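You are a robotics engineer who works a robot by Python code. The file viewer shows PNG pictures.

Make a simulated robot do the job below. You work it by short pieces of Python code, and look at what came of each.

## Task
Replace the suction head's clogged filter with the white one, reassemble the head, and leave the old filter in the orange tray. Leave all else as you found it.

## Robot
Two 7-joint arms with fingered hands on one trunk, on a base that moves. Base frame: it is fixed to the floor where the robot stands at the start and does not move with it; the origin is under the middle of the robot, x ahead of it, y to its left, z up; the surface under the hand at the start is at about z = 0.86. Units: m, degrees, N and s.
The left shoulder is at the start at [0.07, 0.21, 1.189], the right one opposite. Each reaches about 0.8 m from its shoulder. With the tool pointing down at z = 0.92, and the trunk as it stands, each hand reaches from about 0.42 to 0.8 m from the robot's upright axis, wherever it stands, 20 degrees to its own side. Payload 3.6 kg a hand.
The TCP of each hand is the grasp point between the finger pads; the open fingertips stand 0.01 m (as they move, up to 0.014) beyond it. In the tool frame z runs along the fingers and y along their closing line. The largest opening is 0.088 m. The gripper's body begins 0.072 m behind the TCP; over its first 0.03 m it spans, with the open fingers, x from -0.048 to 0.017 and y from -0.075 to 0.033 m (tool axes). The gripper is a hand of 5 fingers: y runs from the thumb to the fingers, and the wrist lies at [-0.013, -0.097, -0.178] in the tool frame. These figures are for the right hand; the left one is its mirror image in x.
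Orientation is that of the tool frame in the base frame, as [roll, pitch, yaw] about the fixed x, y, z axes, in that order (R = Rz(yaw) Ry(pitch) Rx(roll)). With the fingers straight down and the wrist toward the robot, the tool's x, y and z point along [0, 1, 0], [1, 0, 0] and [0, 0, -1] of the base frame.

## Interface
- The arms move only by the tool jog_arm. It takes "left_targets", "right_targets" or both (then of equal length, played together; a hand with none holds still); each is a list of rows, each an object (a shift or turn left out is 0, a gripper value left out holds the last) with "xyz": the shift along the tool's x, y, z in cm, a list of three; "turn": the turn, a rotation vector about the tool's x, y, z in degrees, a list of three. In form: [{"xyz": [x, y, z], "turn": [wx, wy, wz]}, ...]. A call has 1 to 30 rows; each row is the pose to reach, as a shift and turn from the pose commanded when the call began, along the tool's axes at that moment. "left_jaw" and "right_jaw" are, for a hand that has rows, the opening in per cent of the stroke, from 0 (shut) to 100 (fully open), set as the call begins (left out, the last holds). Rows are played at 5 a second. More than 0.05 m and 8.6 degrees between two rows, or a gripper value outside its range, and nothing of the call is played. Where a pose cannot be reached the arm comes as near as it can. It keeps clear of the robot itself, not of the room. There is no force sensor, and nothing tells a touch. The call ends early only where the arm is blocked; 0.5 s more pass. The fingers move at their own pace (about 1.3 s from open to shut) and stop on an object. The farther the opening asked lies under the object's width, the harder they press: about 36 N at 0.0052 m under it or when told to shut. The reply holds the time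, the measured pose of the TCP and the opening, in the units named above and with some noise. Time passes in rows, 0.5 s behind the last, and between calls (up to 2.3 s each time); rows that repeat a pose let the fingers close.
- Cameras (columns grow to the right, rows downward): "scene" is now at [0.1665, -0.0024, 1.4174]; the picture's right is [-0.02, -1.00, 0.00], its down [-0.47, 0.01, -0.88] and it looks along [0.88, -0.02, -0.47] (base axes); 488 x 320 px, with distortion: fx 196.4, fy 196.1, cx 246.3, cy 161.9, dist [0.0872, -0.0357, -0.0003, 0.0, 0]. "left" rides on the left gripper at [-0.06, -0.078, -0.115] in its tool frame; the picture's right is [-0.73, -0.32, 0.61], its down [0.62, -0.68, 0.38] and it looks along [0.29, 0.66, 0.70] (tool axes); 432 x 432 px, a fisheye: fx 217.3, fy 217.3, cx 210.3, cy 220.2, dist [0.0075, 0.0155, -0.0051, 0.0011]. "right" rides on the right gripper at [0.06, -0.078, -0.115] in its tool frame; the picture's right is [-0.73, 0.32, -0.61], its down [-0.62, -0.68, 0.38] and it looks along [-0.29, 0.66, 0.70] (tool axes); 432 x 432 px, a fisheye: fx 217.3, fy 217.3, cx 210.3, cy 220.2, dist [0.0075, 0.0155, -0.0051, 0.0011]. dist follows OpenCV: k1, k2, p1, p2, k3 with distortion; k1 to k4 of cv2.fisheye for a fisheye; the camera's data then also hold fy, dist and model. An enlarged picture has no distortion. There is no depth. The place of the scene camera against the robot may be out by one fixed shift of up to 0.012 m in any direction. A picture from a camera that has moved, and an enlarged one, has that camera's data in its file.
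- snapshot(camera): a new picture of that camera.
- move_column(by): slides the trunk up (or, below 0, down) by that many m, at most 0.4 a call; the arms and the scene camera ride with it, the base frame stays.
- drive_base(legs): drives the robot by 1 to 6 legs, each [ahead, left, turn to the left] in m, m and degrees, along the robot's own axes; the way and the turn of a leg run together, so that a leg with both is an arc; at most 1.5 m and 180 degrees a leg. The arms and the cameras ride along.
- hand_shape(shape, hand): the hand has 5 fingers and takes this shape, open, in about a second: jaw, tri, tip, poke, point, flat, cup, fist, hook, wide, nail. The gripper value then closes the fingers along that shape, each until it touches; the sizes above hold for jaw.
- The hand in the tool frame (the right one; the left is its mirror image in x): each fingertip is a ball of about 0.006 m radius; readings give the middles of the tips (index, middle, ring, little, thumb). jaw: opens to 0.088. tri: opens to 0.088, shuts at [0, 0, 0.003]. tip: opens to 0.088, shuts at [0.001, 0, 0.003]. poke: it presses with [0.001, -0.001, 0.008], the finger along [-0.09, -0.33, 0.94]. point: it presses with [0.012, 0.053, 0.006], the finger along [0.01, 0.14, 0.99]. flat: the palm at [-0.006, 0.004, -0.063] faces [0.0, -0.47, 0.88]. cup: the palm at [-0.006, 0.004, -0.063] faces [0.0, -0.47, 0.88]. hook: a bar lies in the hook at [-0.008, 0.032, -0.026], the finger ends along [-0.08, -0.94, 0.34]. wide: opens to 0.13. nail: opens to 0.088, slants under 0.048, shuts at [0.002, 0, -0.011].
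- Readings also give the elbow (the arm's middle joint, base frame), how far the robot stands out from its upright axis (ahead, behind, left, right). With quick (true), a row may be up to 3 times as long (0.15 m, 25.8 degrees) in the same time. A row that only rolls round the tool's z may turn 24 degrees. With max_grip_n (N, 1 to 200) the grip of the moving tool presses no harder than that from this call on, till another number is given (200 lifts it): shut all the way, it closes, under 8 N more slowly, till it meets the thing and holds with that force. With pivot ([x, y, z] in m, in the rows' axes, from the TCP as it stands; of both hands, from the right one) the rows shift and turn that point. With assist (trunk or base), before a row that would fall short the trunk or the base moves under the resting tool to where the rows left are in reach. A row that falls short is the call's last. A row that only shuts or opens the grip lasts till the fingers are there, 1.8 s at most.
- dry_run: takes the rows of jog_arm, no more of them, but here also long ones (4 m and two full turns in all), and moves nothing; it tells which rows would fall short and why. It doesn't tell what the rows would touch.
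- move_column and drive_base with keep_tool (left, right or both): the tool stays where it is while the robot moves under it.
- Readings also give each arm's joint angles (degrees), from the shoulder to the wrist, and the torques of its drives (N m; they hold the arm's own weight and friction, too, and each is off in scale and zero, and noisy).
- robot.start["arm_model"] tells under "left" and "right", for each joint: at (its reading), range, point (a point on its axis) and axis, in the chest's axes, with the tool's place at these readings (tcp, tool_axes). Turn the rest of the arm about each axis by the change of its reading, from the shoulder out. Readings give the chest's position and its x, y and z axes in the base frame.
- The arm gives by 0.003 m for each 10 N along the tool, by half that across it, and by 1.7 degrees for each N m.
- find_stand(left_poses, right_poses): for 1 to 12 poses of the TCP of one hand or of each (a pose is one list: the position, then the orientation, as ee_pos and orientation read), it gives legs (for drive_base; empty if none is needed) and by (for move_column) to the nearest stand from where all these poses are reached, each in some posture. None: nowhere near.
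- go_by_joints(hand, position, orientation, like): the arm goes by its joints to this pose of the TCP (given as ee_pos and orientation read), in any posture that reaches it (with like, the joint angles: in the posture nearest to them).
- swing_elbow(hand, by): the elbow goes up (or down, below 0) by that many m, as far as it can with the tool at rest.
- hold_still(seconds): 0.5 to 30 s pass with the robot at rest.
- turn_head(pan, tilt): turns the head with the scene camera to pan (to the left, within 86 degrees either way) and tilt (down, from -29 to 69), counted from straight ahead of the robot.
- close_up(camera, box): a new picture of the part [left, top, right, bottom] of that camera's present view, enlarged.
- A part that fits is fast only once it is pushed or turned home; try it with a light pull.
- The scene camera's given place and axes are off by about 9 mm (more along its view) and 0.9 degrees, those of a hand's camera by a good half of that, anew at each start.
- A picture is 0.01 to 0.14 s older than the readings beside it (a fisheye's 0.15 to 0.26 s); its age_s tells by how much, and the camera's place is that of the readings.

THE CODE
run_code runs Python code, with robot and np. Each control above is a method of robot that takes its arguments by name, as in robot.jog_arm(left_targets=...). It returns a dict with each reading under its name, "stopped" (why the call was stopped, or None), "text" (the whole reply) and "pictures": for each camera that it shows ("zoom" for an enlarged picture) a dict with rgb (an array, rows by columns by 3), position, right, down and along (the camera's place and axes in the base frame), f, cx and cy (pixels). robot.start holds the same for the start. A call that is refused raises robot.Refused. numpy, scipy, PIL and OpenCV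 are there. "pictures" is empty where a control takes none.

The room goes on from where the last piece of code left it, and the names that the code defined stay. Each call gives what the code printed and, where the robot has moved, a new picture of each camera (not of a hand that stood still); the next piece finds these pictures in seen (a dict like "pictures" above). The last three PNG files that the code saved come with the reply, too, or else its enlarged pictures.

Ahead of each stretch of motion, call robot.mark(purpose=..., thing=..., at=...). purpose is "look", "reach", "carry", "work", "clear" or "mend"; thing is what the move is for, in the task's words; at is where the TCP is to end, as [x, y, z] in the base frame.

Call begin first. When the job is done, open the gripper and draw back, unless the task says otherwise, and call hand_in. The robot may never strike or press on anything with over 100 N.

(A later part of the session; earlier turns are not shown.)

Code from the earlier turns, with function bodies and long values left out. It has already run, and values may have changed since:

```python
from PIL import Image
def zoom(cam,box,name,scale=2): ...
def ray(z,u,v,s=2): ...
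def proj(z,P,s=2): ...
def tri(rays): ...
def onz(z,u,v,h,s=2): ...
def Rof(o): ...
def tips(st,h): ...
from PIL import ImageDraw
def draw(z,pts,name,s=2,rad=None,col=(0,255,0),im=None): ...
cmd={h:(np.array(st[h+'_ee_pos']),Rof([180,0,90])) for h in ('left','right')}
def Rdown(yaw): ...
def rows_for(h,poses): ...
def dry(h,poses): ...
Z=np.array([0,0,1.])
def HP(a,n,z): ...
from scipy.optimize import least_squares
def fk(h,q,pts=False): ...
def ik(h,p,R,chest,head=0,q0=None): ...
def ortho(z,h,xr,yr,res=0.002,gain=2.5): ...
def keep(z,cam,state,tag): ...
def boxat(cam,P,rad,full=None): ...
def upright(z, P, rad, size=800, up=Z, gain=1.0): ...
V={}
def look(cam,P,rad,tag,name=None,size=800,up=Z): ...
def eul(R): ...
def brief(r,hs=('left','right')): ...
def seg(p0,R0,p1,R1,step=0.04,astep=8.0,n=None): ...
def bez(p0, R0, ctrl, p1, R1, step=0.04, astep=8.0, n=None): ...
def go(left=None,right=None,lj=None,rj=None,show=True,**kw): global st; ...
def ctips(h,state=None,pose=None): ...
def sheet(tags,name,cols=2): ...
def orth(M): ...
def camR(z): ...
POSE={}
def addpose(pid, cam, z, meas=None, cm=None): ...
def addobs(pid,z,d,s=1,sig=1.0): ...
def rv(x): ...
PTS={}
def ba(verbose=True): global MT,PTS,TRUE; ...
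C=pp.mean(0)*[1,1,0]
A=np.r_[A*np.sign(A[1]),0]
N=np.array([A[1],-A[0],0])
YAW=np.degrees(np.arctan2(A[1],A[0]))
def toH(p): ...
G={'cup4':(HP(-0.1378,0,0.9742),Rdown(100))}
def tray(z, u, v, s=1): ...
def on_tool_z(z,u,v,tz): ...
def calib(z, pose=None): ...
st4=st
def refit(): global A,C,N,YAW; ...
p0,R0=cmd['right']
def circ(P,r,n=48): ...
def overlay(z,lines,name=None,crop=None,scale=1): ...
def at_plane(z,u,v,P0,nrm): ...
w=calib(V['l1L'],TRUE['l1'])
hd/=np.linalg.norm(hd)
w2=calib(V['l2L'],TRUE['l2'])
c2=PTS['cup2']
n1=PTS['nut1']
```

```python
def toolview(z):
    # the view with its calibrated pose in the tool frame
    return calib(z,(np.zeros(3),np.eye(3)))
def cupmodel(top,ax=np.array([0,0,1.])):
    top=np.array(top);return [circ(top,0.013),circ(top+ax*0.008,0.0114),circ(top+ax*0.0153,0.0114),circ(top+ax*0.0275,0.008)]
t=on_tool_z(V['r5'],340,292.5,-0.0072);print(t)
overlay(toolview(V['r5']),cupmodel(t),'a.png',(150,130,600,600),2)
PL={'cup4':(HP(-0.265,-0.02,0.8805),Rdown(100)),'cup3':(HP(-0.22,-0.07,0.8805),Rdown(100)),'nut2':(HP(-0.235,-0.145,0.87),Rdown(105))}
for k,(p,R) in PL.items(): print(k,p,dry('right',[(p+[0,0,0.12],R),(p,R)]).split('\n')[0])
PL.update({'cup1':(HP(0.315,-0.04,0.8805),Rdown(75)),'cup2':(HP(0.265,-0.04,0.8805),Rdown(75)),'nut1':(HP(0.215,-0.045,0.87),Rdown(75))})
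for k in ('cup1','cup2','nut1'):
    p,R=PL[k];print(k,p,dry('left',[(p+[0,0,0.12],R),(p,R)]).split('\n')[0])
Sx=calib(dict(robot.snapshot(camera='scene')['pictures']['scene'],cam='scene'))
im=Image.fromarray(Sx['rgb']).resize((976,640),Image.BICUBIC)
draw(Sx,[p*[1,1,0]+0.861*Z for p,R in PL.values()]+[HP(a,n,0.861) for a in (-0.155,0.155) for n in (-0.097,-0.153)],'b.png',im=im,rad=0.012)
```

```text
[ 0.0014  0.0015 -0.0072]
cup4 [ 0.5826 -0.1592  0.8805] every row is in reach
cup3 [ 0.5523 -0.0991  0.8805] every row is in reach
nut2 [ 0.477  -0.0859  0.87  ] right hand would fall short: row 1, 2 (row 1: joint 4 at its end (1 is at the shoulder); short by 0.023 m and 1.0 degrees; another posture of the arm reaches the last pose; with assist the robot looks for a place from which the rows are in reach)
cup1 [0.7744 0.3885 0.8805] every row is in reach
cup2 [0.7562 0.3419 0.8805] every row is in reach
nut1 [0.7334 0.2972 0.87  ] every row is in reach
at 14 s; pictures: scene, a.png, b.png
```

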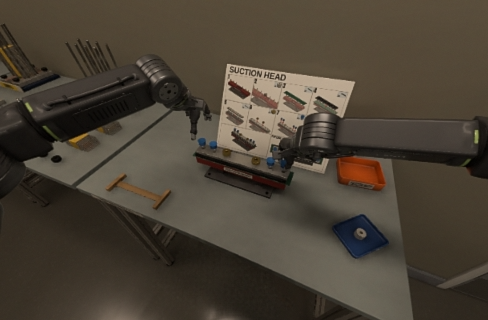

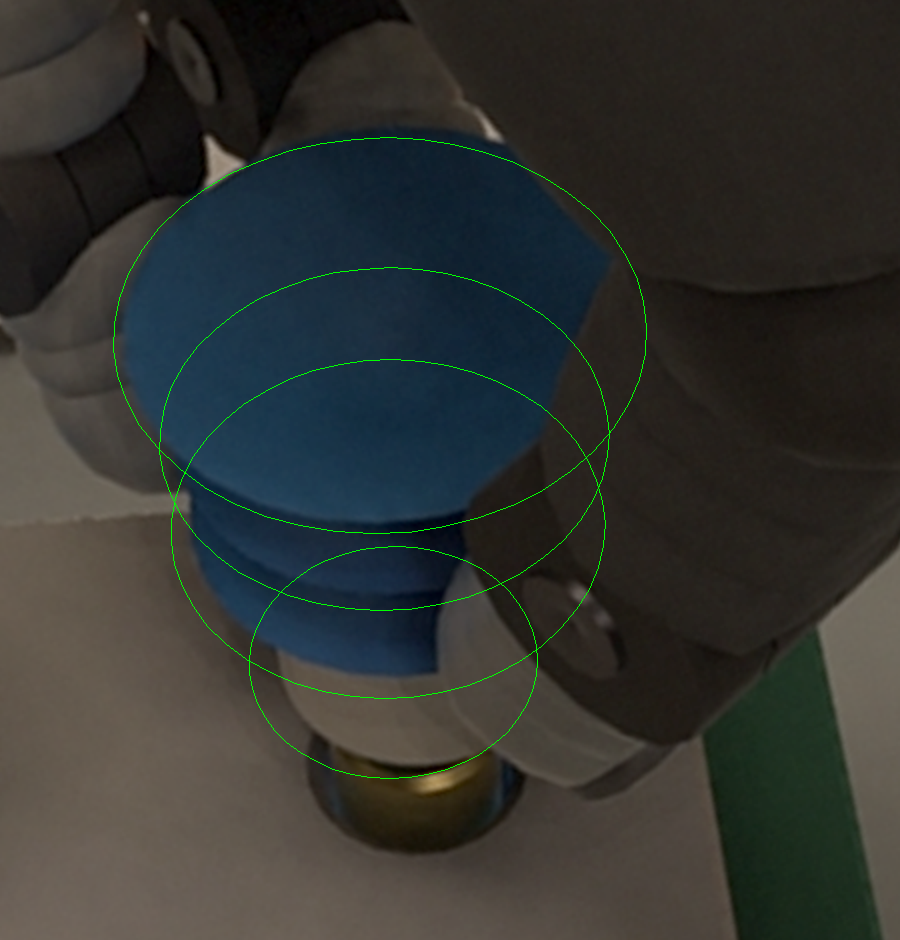

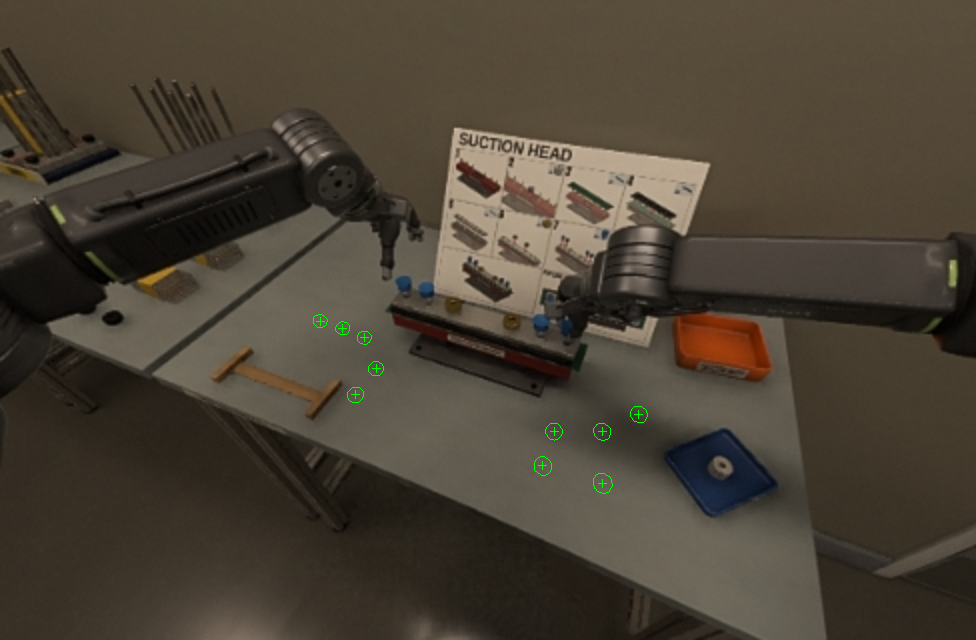

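```python
PL['cup4']=(HP(-0.295,0.03,0.8805),Rdown(100));PL['cup3']=(HP(-0.262,-0.025,0.8805),Rdown(100));PL['nut2']=(HP(-0.235,-0.085,0.87),Rdown(105))
p0,R0=cmd['right'];p1,R1=PL['cup4']
robot.mark(purpose='carry',thing='outer right suction cup',at=p1.tolist())
up=p0+[0,0,0.016];hv=p1+[0,0,0.008]
path=seg(p0,R0,up,R0,n=2)+bez(up,R0,[up+[0,0,0.03],hv+[0,0,0.13]],hv,R1,step=0.035)
r=go(right=path+[path[-1]],max_grip_n=15)
look('right',cmd['right'][0]-0.006*Z,0.035,'r6','a.png');look('scene',cmd['right'][0]-0.006*Z,0.035,'s6','b.png');look('scene',HP(-0.1378,0,0.96),0.035,'s6n','c.png')
```

```text
t 17.0 stopped None
right pos [0.6179, -0.2037, 0.8889] err mm [-0.4  1.6  0.4] ori [-179.8, -0.1, 99.9] rot err [ 0.1  0.2 -0.1] w 0.0153
   q [89.8, 64.2, -112.5, 113.3, -133.4, 45.0, -119.7] tau [10.83, 0.01, 5.67, 0.15, -0.15, -0.15, 0.0]
   tips [[0.0075, 0.0115, 0.0032], [-0.008, 0.012, 0.0027], [-0.0206, -0.0041, -0.0548], [-0.0309, -0.0055, -0.0587], [0.0009, -0.0151, 0.0011]]
at 17 s; pictures: scene, right, a.png, b.png, c.png
```

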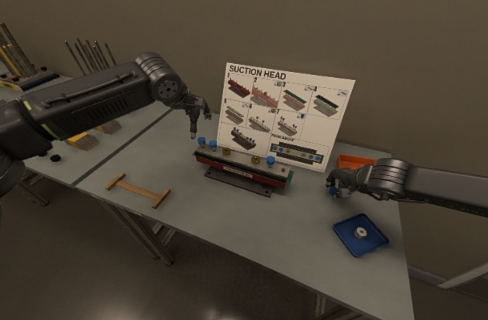

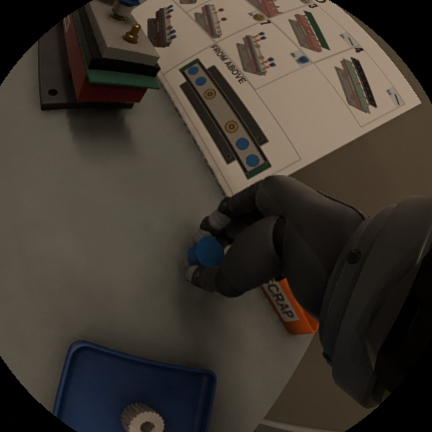

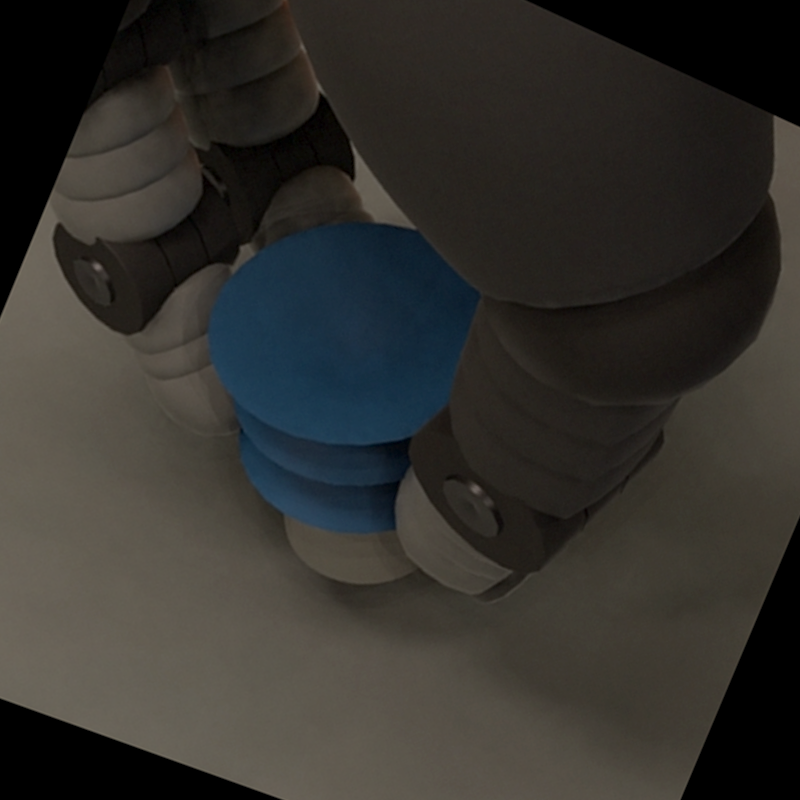

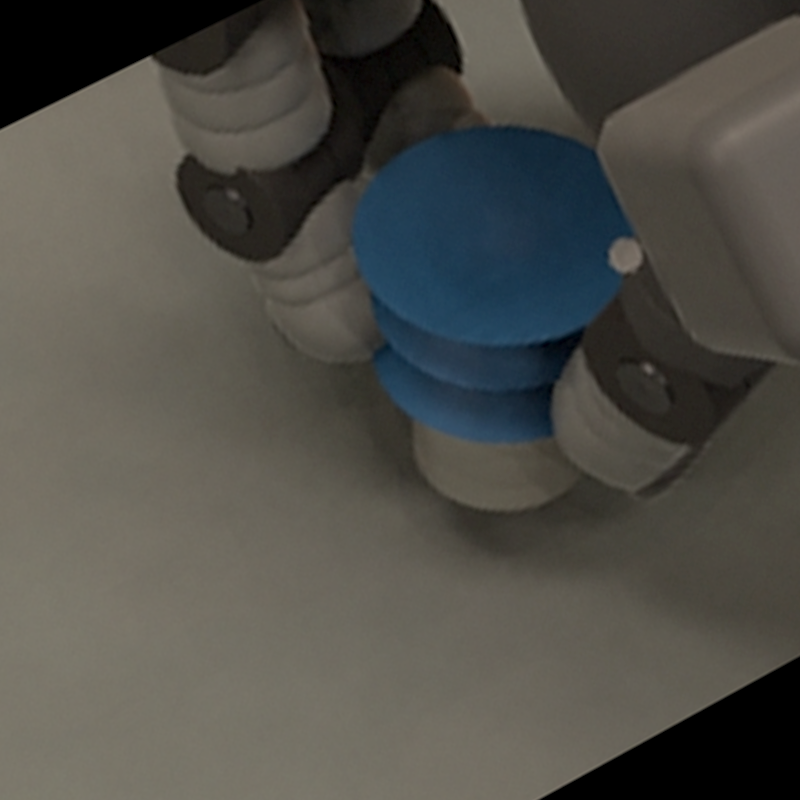

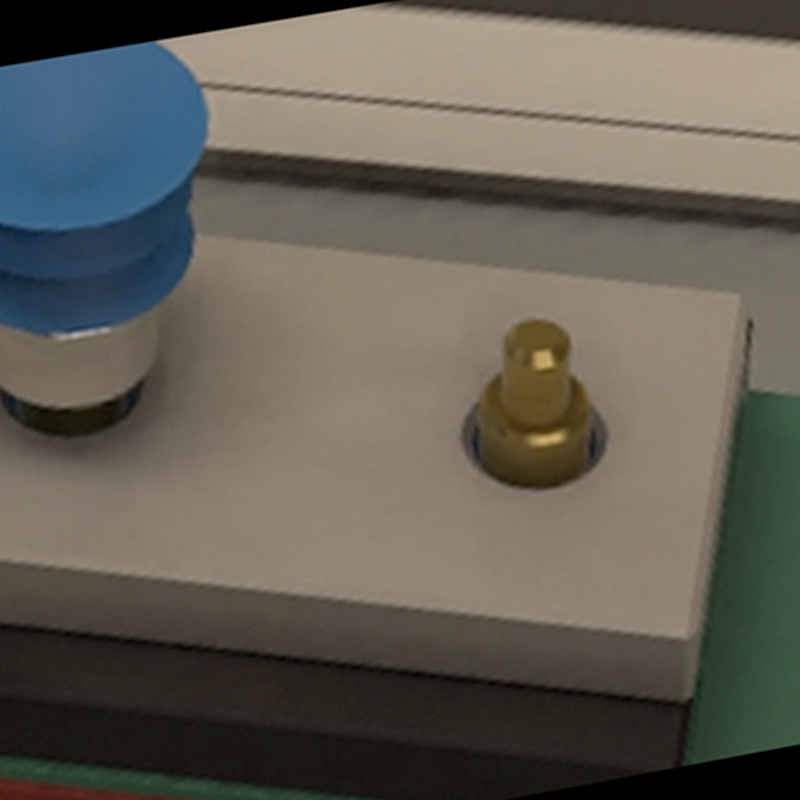

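```python
p0,R0=cmd['right'];p1,R1=PL['cup4']
r=go(right=seg(p0,R0,p1,R1,n=3),show=False)
robot.mark(purpose='clear',thing='outer right suction cup',at=(p1+[0,0,0.03]).tolist())
r=go(right=[cmd['right']],rj=45)
look('right',cmd['right'][0]-0.006*Z,0.035,'r7','a.png');look('scene',cmd['right'][0]-0.006*Z,0.035,'s7','b.png')
```

```text
t 20.1 stopped None
right pos [0.6176, -0.2061, 0.8802] err mm [-0.7 -0.8 -0.3] ori [-179.8, -0.1, 99.8] rot err [ 0.1  0.2 -0.2] w 0.0397
   q [88.6, 63.8, -112.5, 112.7, -134.7, 44.3, -119.0] tau [11.25, -0.11, 5.56, 0.24, -0.15, -0.21, -0.06]
   tips [[0.0063, 0.0251, 0.0028], [-0.0078, 0.0255, 0.0034], [-0.0204, -0.0065, -0.0466], [-0.0315, -0.0064, -0.054], [-0.0005, -0.0259, 0.0032]]
at 20 s; pictures: scene, right, a.png, b.png
```

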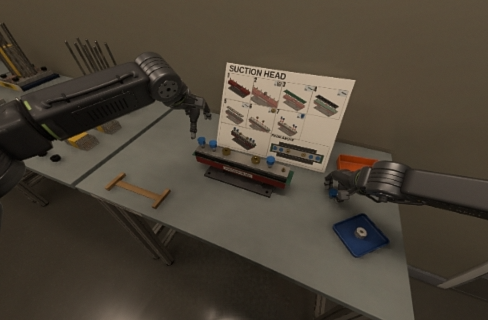

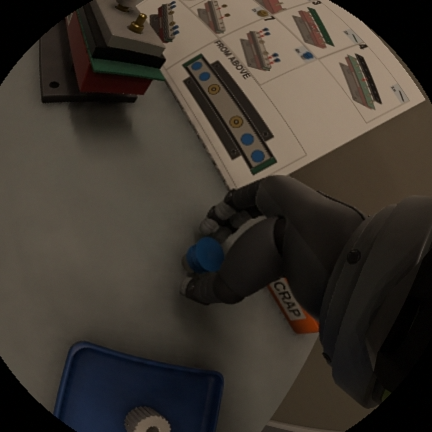

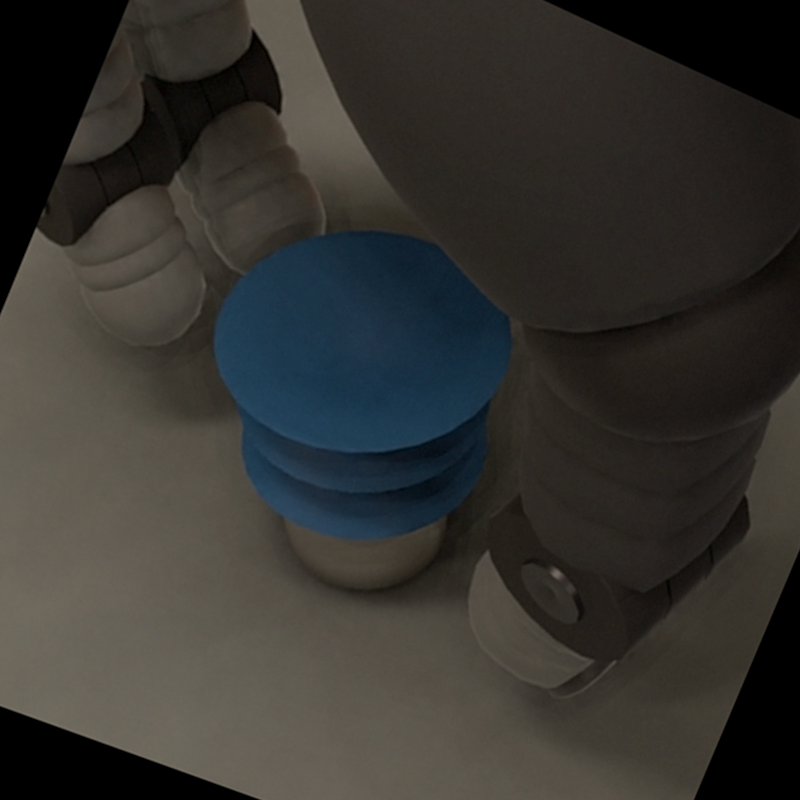

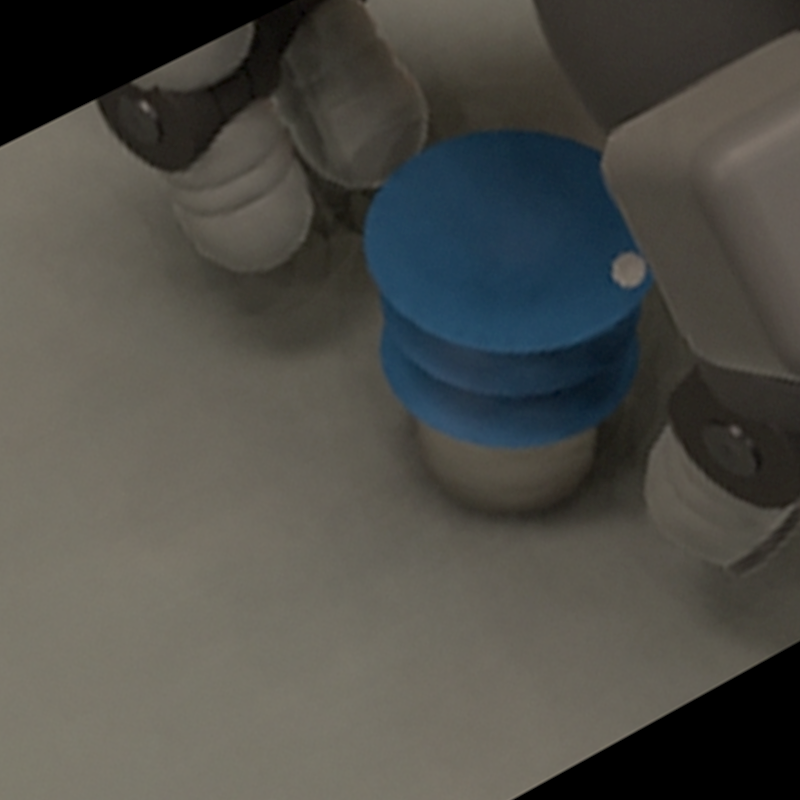

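```python
def hop(h,p1,R1,up=0.02,down=0.025,top=None,step=0.04,dstep=0.0125,ustep=0.012):
    # straight up, an arc, straight down
    p0,R0=cmd[h];p1=np.array(p1);a=p0+up*Z;b=p1+down*Z
    top=top if top is not None else max(a[2],b[2])+0.025
    path=(seg(p0,R0,a,R0,step=ustep) if up>0 else [])+bez(a,R0,[[a[0],a[1],top],[b[0],b[1],top]],b,R1,step=step)
    return path+(seg(b,R1,p1,R1,step=dstep) if down>0 else [])
def minclear(path,amin=-0.19,amax=0.19):
    zs=[toH(p)[2] for p,R in path if amin<toH(p)[0]<amax and abs(toH(p)[1])<0.07]; return min(zs) if zs else None
G['cup3']=(HP(-0.0958,0,0.974),Rdown(100))
path=hop('right',*G['cup3'],up=0.024,down=0.024,top=1.045)
print(np.round([toH(p) for p,R in path],3))
robot.mark(purpose='reach',thing='inner right suction cup',at=G['cup3'][0].tolist())
r=go(right=path+[path[-1]])
look('right',cmd['right'][0]-0.006*Z,0.035,'r8','a.png')
```

```text
[[-0.295  0.03   0.892]
 [-0.295  0.03   0.904]
 [-0.294  0.03   0.922]
 [-0.288  0.029  0.946]
 [-0.274  0.027  0.973]
 [-0.251  0.023  0.996]
 [-0.221  0.019  1.013]
 [-0.188  0.014  1.023]
 [-0.156  0.009  1.026]
 [-0.126  0.005  1.023]
 [-0.104  0.001  1.013]
 [-0.096  0.     0.998]
 [-0.096  0.     0.986]
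 [-0.096  0.     0.974]]
t 23.4 stopped None
right pos [0.663, -0.0072, 0.9745] err mm [0.4 1.6 0.5] ori [-179.8, -0.1, 99.8] rot err [ 0.1  0.2 -0.2] w 0.04
   q [96.3, 31.7, -104.4, 103.8, -123.6, 63.3, -106.2] tau [13.81, -0.22, 5.43, -0.38, -0.35, -0.16, -0.05]
   tips [[0.0063, 0.0251, 0.0028], [-0.0078, 0.0255, 0.0034], [-0.0208, -0.0059, -0.046], [-0.0298, -0.0079, -0.0521], [-0.0005, -0.0259, 0.0032]]
at 23 s; pictures: scene, right, a.png
```

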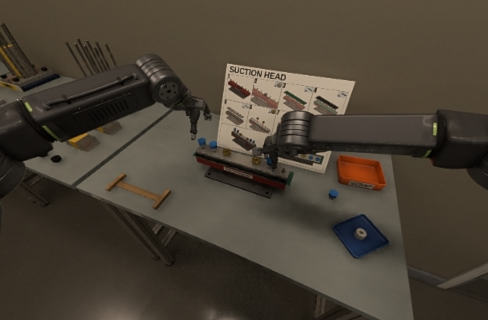

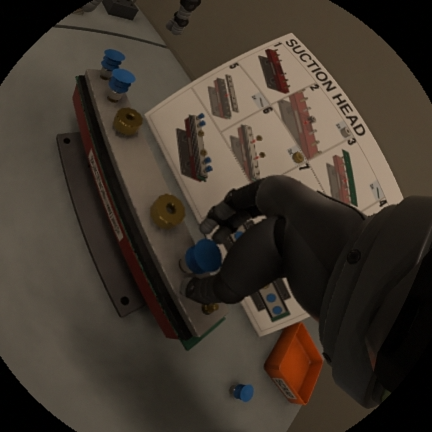

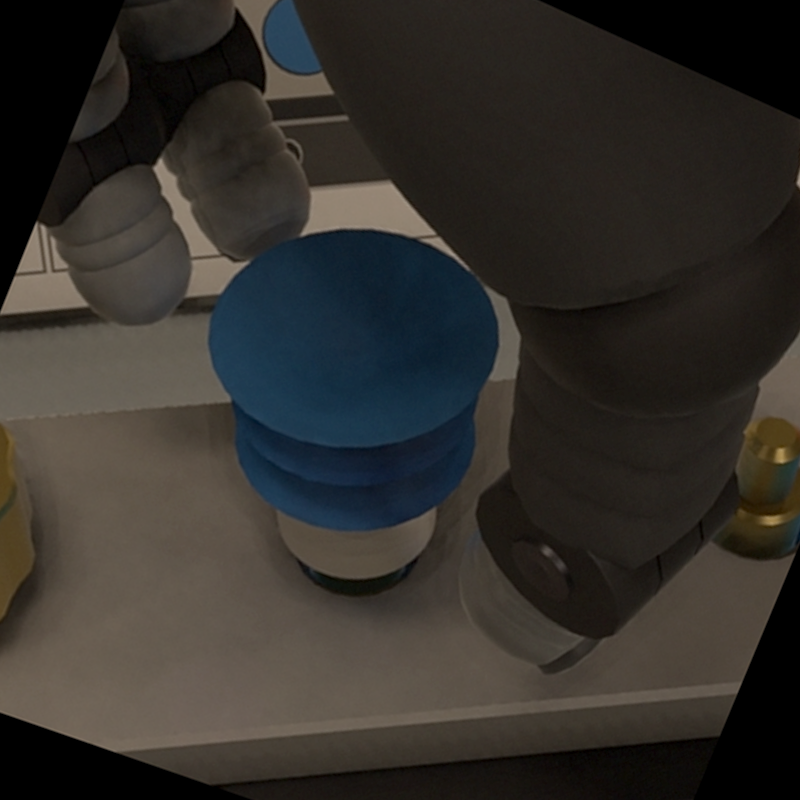

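```python
print(on_tool_z(V['r8'],354,338,-0.0075), on_tool_z(V['r7'],363,341,-0.0075))
p0,R0=cmd['right']
robot.mark(purpose='work',thing='inner right suction cup',at=(p0+[0,0,0.02]).tolist())
r=go(right=[cmd['right']],rj=0,max_grip_n=18)
up=p0+0.02*Z
r=go(right=[(p0+d*Z,R0) for d in (0.002,0.005,0.009,0.014,0.02)])
look('right',cmd['right'][0]-0.012*Z,0.035,'r9','a.png')
```

```text
[ 0.0015 -0.0027 -0.0075] [ 0.0005 -0.0009 -0.0075]
t 25.4 stopped None
right pos [0.6629, -0.0073, 0.9742] err mm [0.3 1.5 0.2] ori [-179.8, -0.1, 99.8] rot err [ 0.1  0.2 -0.2] w 0.0169
   q [96.2, 31.7, -104.4, 103.9, -123.7, 63.3, -106.1] tau [15.11, 0.03, 5.93, -0.78, -0.48, 0.0, -0.06]
   tips [[0.008, 0.0127, 0.0023], [-0.0067, 0.0139, 0.0024], [-0.0208, -0.0067, -0.0513], [-0.0302, -0.0075, -0.0562], [0.0013, -0.0155, 0.0021]]
t 26.8 stopped None
right pos [0.662, -0.0083, 0.9937] err mm [-0.6  0.5 -0.3] ori [-179.9, -0.1, 99.8] rot err [ 0.1  0.1 -0.2] w 0.0165
   q [98.2, 32.1, -103.2, 104.2, -121.0, 64.6, -107.5] tau [14.72, -0.37, 6.3, -1.14, -0.25, -0.01, -0.09]
   tips [[0.0065, 0.0136, 0.0022], [-0.0067, 0.0139, 0.0024], [-0.0207, -0.0041, -0.0552], [-0.0311, -0.0046, -0.0601], [-0.0005, -0.0158, 0.0026]]
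at 27 s; pictures: scene, right, a.png
```

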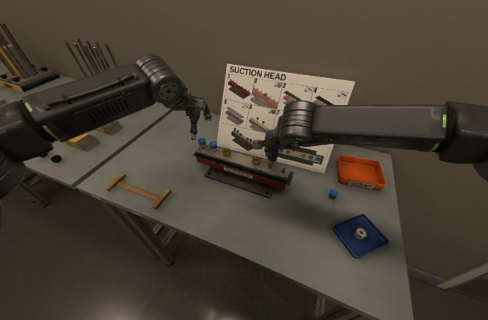

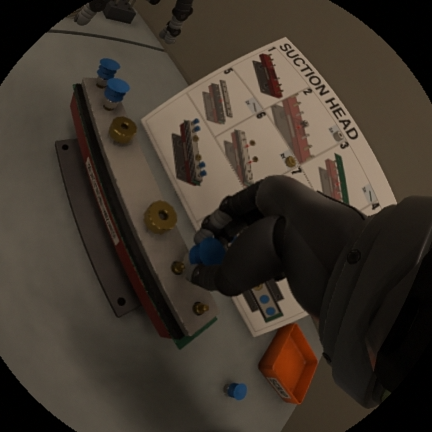

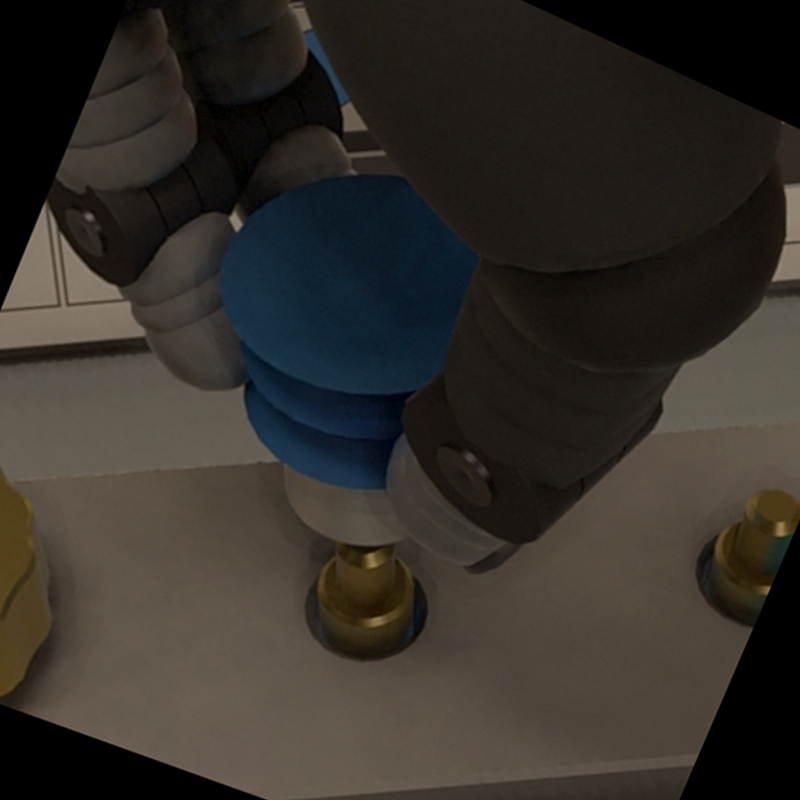

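```python
print(on_tool_z(V['r9'],366,284,-0.0075))
p1,R1=PL['cup3'];p1=p1-0.0005*Z;PL['cup3']=(p1,R1)
robot.mark(purpose='carry',thing='inner right suction cup',at=p1.tolist())
path=hop('right',p1,R1,up=0,down=0.009,top=1.035,dstep=0.0045)
print('clear',minclear(path,amin=-0.195,amax=-0.11))
r=go(right=path,show=False)
robot.mark(purpose='clear',thing='inner right suction cup',at=(p1+[0,0,0.03]).tolist())
r=go(right=[cmd['right']],rj=45)
look('right',cmd['right'][0]-0.006*Z,0.035,'r10','a.png')
cmd['left']=(cmd['left'][0]+0.7*(TRUE['l2'][0]-cmd['left'][0]),cmd['left'][1])
G['cup1']=(HP(0.1378,0,0.9745),Rdown(75));G['cup2']=(HP(0.0958,0,0.9745),Rdown(75))
robot.mark(purpose='reach',thing='outer left suction cup',at=G['cup1'][0].tolist())
p0,R0=cmd['left']
path=bez(p0,R0,[G['cup1'][0]+[0,0,0.035]],*G['cup1'],step=0.016)
r=go(left=path+[path[-1]]*2,lj=48)
look('left',cmd['left'][0]-0.006*Z,0.035,'l10','b.png')
```

```text
[-0.0011  0.001  -0.0075]
clear 1.0063788763225079
t 31.4 stopped None
right pos [0.5771, -0.1548, 0.8813] err mm [-1.9 -0.2  1.3] ori [-179.8, -0.1, 99.8] rot err [ 0.1  0.2 -0.2] w 0.0394
   q [86.8, 61.2, -112.4, 123.0, -143.7, 53.2, -106.2] tau [10.54, 0.29, 4.93, 0.58, -0.25, -0.06, -0.07]
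   tips [[0.0069, 0.0247, 0.0027], [-0.0075, 0.0259, 0.003], [-0.0209, -0.0049, -0.0467], [-0.0314, -0.0071, -0.0526], [0.0004, -0.0275, 0.0033]]
t 33.9 stopped None
left pos [0.747, 0.2088, 0.9755] err mm [-0.3 -0.1  1. ] ori [-179.8, 0.2, 75.0] rot err [-0.1  0.2 -0. ] w 0.0413
   q [84.7, 39.0, -87.8, 83.4, 65.5, -56.8, 36.0] tau [15.55, 0.33, 6.99, 0.42, -0.15, 0.3, -0.05]
   tips [[-0.0072, 0.0271, 0.0024], [0.0065, 0.0265, 0.0028], [0.021, -0.0064, -0.0471], [0.0311, -0.0067, -0.0515], [-0.0007, -0.0281, 0.0024]]
at 34 s; pictures: scene, right, left, a.png, b.png
```

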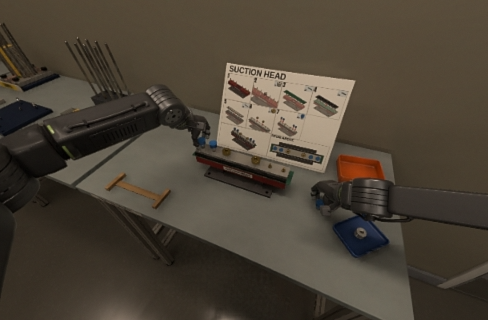

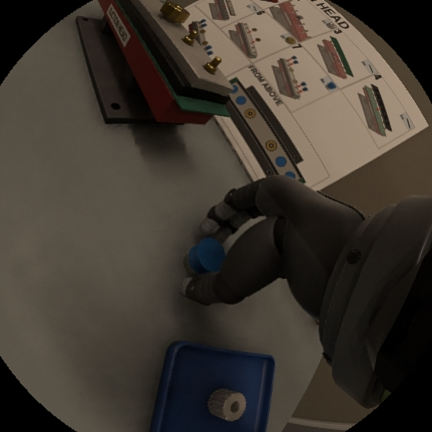

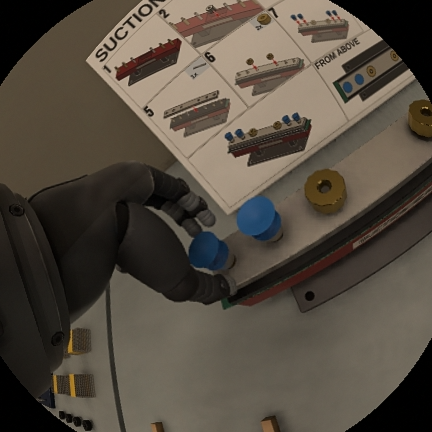

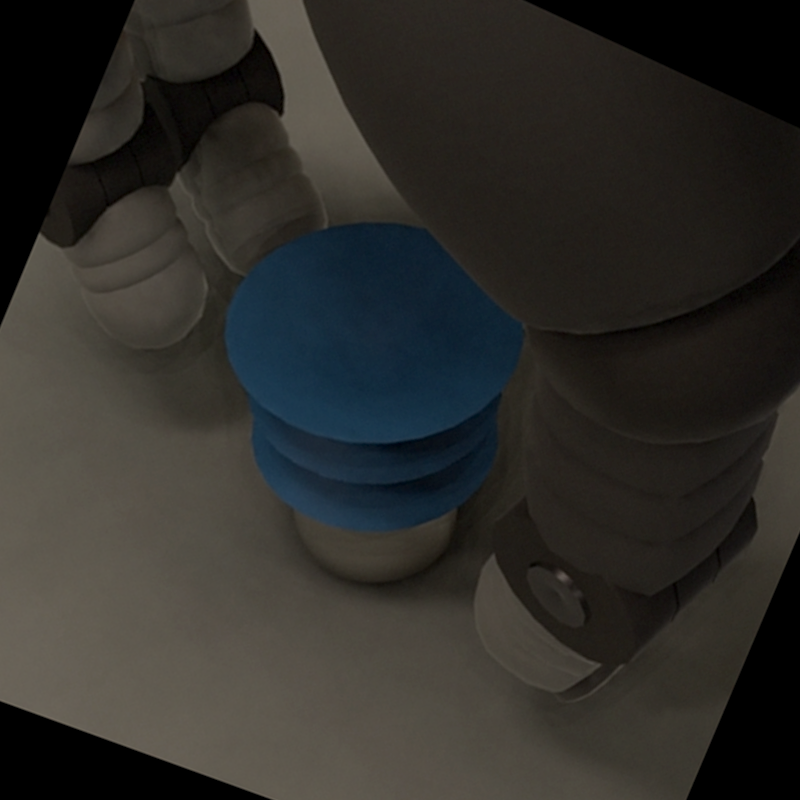

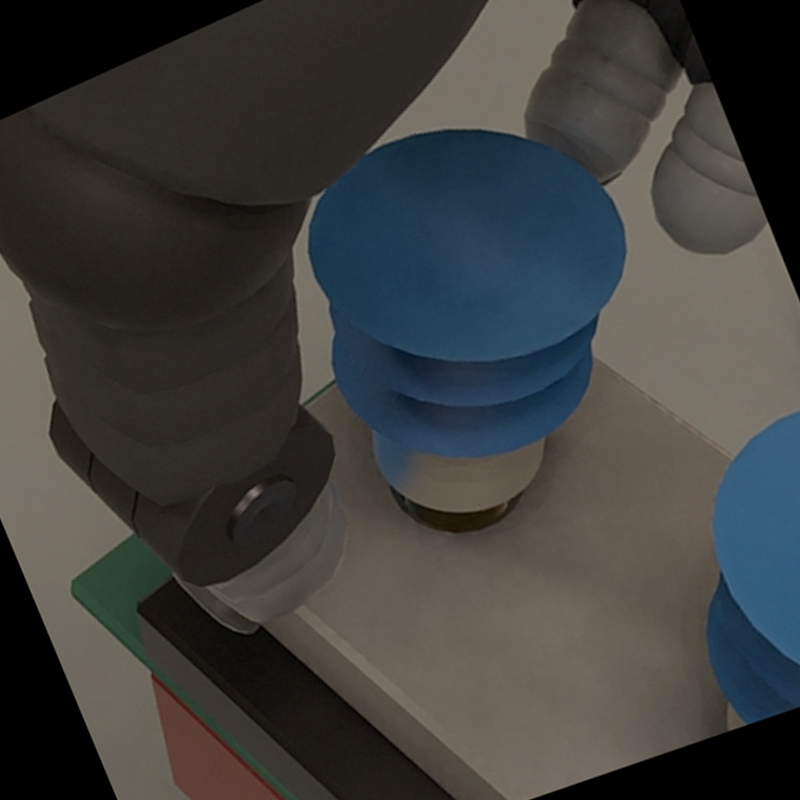

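```python
from scipy.ndimage import map_coordinates,gaussian_filter
def circ3(c,r,ax,t):
    ax=np.array(ax,float);ax/=np.linalg.norm(ax);a=np.cross([0,1,0],ax);a/=np.linalg.norm(a);b=np.cross(ax,a)
    return np.array(c)+r*(np.cos(t)[:,None]*a+np.sin(t)[:,None]*b)
def edgepts(z,P,Pn,w):
    # strongest colour edge along the picture normal of a model curve
    im=z.setdefault('_g',gaussian_filter(z['rgb'].astype(float),(1.2,1.2,0)))
    uv=proj(z,P,1);tn=proj(z,Pn,1)-uv;tn/=np.linalg.norm(tn,axis=1)[:,None];nr=np.stack([tn[:,1],-tn[:,0]],1)
    s=np.arange(-w,w+0.01,0.5);X=uv[:,None,:]+s[None,:,None]*nr[:,None,:]
    prof=np.stack([map_coordinates(im[...,k],[X[...,1],X[...,0]],order=1,mode='nearest') for k in range(3)],-1)
    g=np.linalg.norm(np.gradient(prof,axis=1),axis=2);k=np.clip(g.argmax(1),1,len(s)-2);i=np.arange(len(P))
    d=(g[i,k-1]-g[i,k+1])/(2*(g[i,k-1]-2*g[i,k]+g[i,k+1])-1e-9)
    return uv+(s[k]+0.5*np.clip(d,-1,1))[:,None]*nr,nr,g[i,k]
def fitcircle(z,c,r,ax=(0,0,1),free='c',ws=(10,5,3),t=None):
    t=np.linspace(0,2*np.pi,90,endpoint=False) if t is None else t
    x=np.r_[np.array(c)*1000,r*1000,0,0];ax=np.array(ax,float)
    idx={'c':[0,1,2],'xyr':[0,1,3],'xy':[0,1],'ct':[0,1,2,4,5]}[free]
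    def mod(x,tt): return circ3(x[:3]/1000,x[3]/1000,ax+np.array([x[4],x[5],0])/100,tt)
    for w in ws:
        e,nr,g=edgepts(z,mod(x,t),mod(x,t+0.01),w);ok=g>0.6
        def f(y):
            xx=x.copy();xx[idx]=y;return (((proj(z,mod(xx,t),1)-e)*nr).sum(1))[ok]
        s=least_squares(f,x[idx],loss='cauchy',f_scale=0.7);x[idx]=s.x
    return x[:3]/1000,x[3]/1000,x[4:]/100,float(np.mean(np.abs(s.fun)<1))
for tag,pid,k in (('l1L','l1','cup2'),('l1L','l1','cup1'),('l2L','l2','cup2'),('r1R','r1','cup4'),('r4R','r4','cup3')):
    print(tag,k,fitcircle(calib(V[tag],TRUE[pid]),PTS[k],0.013,free='xyr'))
def cup_in_tool(tag,u,v,wpx,free='c'):
    z=toolview(V[tag]);o,d=ray(z,u,v,1);c=o+d*z['f']*0.026/wpx
    return fitcircle(z,c,0.013,free=free)
for a in (('l10',468,245.5,318),('r8',354,338,290),('r7',363,341,298),('r10',374.5,333,299),('r9',366,284,294),('r6',358,334,298),('r4',362,366,256)): print(a[0],cup_in_tool(*a))
```

```text
l1L cup2 (array([0.7322, 0.1699, 0.9827]), np.float64(0.012937828443206543), array([0., 0.]), 0.9777777777777777)
l1L cup1 (array([0.7473, 0.209 , 0.983 ]), np.float64(0.012903079210626443), array([0., 0.]), 0.9888888888888889)
l2L cup2 (array([0.7322, 0.1699, 0.9827]), np.float64(0.012959872972273353), array([0., 0.]), 0.9666666666666667)
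r1R cup4 (array([ 0.6474, -0.0478,  0.9818]), np.float64(0.01292095312317159), array([0., 0.]), 0.9333333333333333)
r4R cup3 (array([ 0.6626, -0.0088,  0.9818]), np.float64(0.012934496344785197), array([0., 0.]), 0.9444444444444444)
l10 (array([ 0.001 , -0.0009, -0.0085]), np.float64(0.013), array([0., 0.]), 0.8764044943820225)
r8 (array([-0.0015,  0.0016, -0.0024]), np.float64(0.013), array([0., 0.]), 0.8888888888888888)
r7 (array([-0.0004,  0.0005, -0.0065]), np.float64(0.013), array([0., 0.]), 0.8837209302325582)
r10 (array([-0.0018,  0.0011, -0.0064]), np.float64(0.013), array([0., 0.]), 0.9358974358974359)
r9 (array([-0.0035,  0.0039, -0.0044]), np.float64(0.013), array([0., 0.]), 0.6557377049180327)
r6 (array([-0.0003,  0.0007, -0.0071]), np.float64(0.013), array([0., 0.]), 0.8656716417910447)
r4 (array([ 0.    ,  0.0008, -0.0067]), np.float64(0.013), array([0., 0.]), 0.8591549295774648)
at 34 s; pictures: none, as the robot has not moved
```

```python
RC=0.01293
def cup_in_tool(tag,u,v,wpx,free='c'):
    z=toolview(V[tag]);o,d=ray(z,u,v,1);c=o+d*z['f']*2*RC/wpx
    return fitcircle(z,c,RC,free=free)
p0,R0=cmd['left']
robot.mark(purpose='work',thing='outer left suction cup',at=(p0+[0,0,0.02]).tolist())
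r=go(left=[cmd['left']],lj=0,max_grip_n=18,show=False)
r=go(left=[(p0+d*Z,R0) for d in (0.002,0.005,0.009,0.014,0.02)])
look('left',cmd['left'][0]-0.012*Z,0.035,'l11','a.png')
```

```text
t 37.4 stopped None
left pos [0.7472, 0.209, 0.9949] err mm [-0.1  0.1  0.4] ori [-179.9, 0.2, 75.0] rot err [-0.2  0.1 -0. ] w 0.0157
   q [86.3, 39.2, -86.7, 83.8, 67.0, -58.9, 35.2] tau [15.25, -0.77, 6.98, -0.21, -0.17, 0.37, -0.12]
   tips [[-0.0077, 0.0127, 0.003], [0.0068, 0.0135, 0.0039], [0.0202, -0.0039, -0.0548], [0.0308, -0.0054, -0.0591], [-0.0002, -0.0145, 0.0014]]
at 37 s; pictures: scene, left, a.png
```

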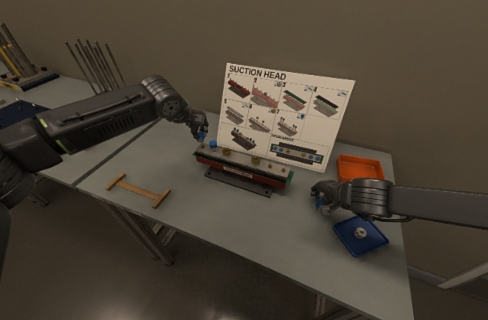

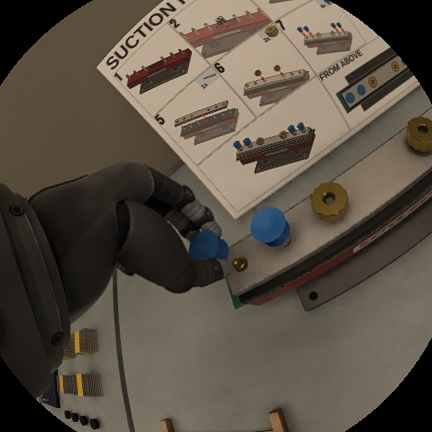

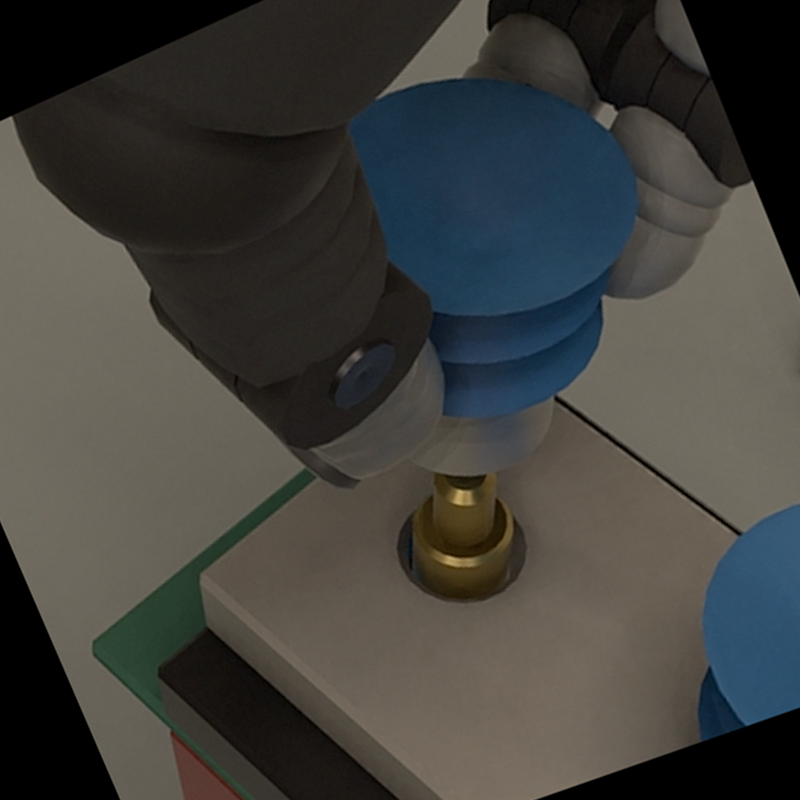

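```python
print(cup_in_tool('l11',478,197,318,'ct'))
PL['cup1']=(HP(0.315,-0.035,0.880),Rdown(75));PL['cup2']=(HP(0.265,-0.035,0.880),Rdown(75))
p1,R1=PL['cup1']
robot.mark(purpose='carry',thing='outer left suction cup',at=p1.tolist())
path=hop('left',p1,R1,up=0,down=0.009,top=1.02,dstep=0.0045)
r=go(left=path,show=False)
robot.mark(purpose='clear',thing='outer left suction cup',at=(p1+[0,0,0.03]).tolist())
r=go(left=[cmd['left']],lj=45)
look('left',cmd['left'][0]-0.006*Z,0.035,'l12','a.png')
```

```text
(array([ 0.0009,  0.0011, -0.0073]), np.float64(0.01293), array([0.0054, 0.003 ]), 0.8181818181818182)
t 41.6 stopped None
left pos [0.7788, 0.3882, 0.8808] err mm [-0.2  1.5  0.8] ori [-180.0, 0.0, 74.9] rot err [ 0.   0.  -0.1] w 0.0401
   q [72.8, 44.4, -82.9, 56.0, 85.6, -41.9, -5.1] tau [14.75, 1.76, 5.55, 0.42, 0.09, 0.49, -0.04]
   tips [[-0.0083, 0.026, 0.0027], [0.0082, 0.0256, 0.003], [0.0212, -0.0063, -0.0469], [0.0315, -0.0064, -0.0518], [-0.0004, -0.0267, 0.002]]
at 42 s; pictures: scene, left, a.png
```

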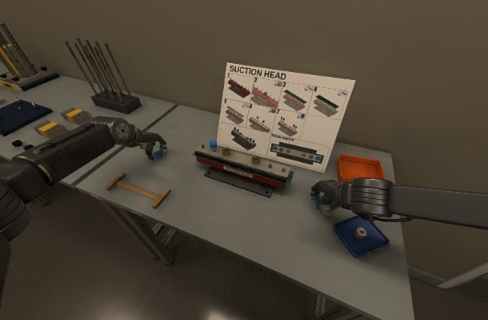

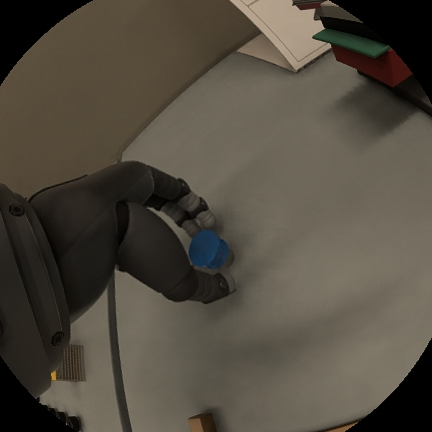

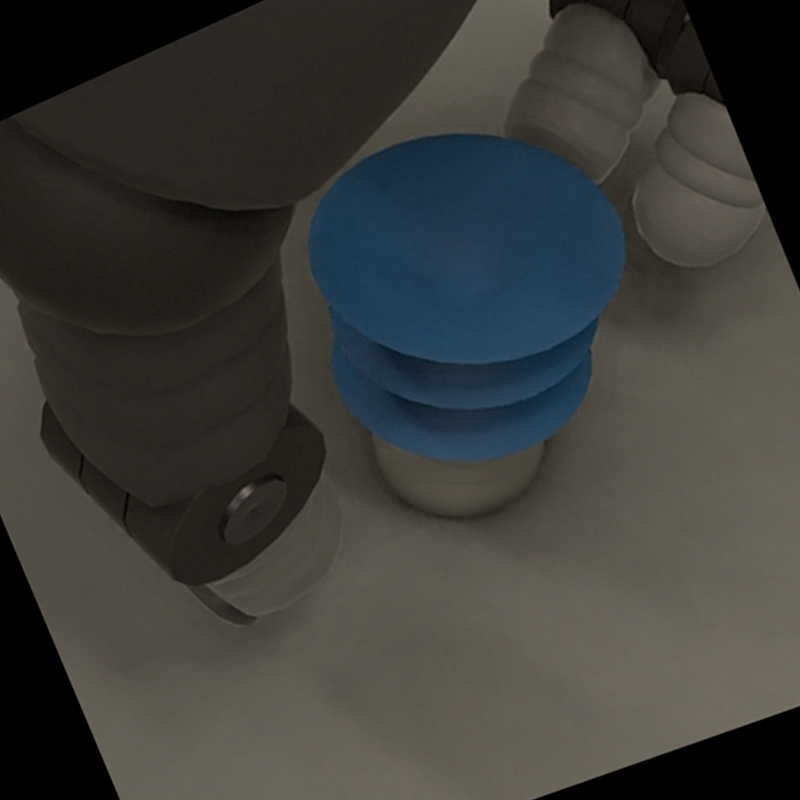

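```python
print(cup_in_tool('l12',468,248,318))
path=hop('left',*G['cup2'],up=0.024,down=0.024,top=1.045)
robot.mark(purpose='reach',thing='inner left suction cup',at=G['cup2'][0].tolist())
r=go(left=path,show=False)
p0,R0=cmd['left']
robot.mark(purpose='work',thing='inner left suction cup',at=(p0+[0,0,0.02]).tolist())
r=go(left=[cmd['left']],lj=0,max_grip_n=18)
look('left',cmd['left'][0]-0.006*Z,0.035,'l13','b.png')
look('left',HP(0.05,0,0.96),0.025,'l13n','c.png')
r=go(left=[(p0+d*Z,R0) for d in (0.002,0.005,0.009,0.014,0.02)])
look('left',cmd['left'][0]-0.012*Z,0.035,'l14','a.png')
```

```text
(array([ 0.0004, -0.0001, -0.0085]), np.float64(0.01293), array([0., 0.]), 1.0)
t 46.6 stopped None
left pos [0.7315, 0.17, 0.9755] err mm [-0.6  0.2  1. ] ori [-180.0, 0.0, 74.9] rot err [ 0.   0.  -0.1] w 0.0163
   q [84.5, 36.2, -89.0, 87.8, 60.7, -58.9, 44.0] tau [14.64, -0.11, 6.88, 0.99, -0.1, 0.37, -0.05]
   tips [[-0.0085, 0.0134, 0.0031], [0.0066, 0.0139, 0.0038], [0.0217, -0.0054, -0.0489], [0.0302, -0.0068, -0.0536], [-0.0008, -0.0144, 0.0019]]
t 48.2 stopped None
left pos [0.7314, 0.1699, 0.9949] err mm [-0.7  0.1  0.4] ori [-180.0, 0.0, 74.9] rot err [ 0.   0.  -0.1] w 0.0137
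   q [86.1, 36.2, -87.8, 88.0, 62.4, -60.9, 43.0] tau [14.98, -0.5, 7.14, 0.02, -0.19, 0.45, -0.13]
   tips [[-0.0072, 0.0127, 0.0039], [0.0078, 0.0127, 0.0029], [0.0208, -0.0036, -0.0544], [0.0312, -0.0053, -0.0592], [0.0, -0.0145, 0.0019]]
at 48 s; pictures: scene, left, b.png, c.png, a.png
```

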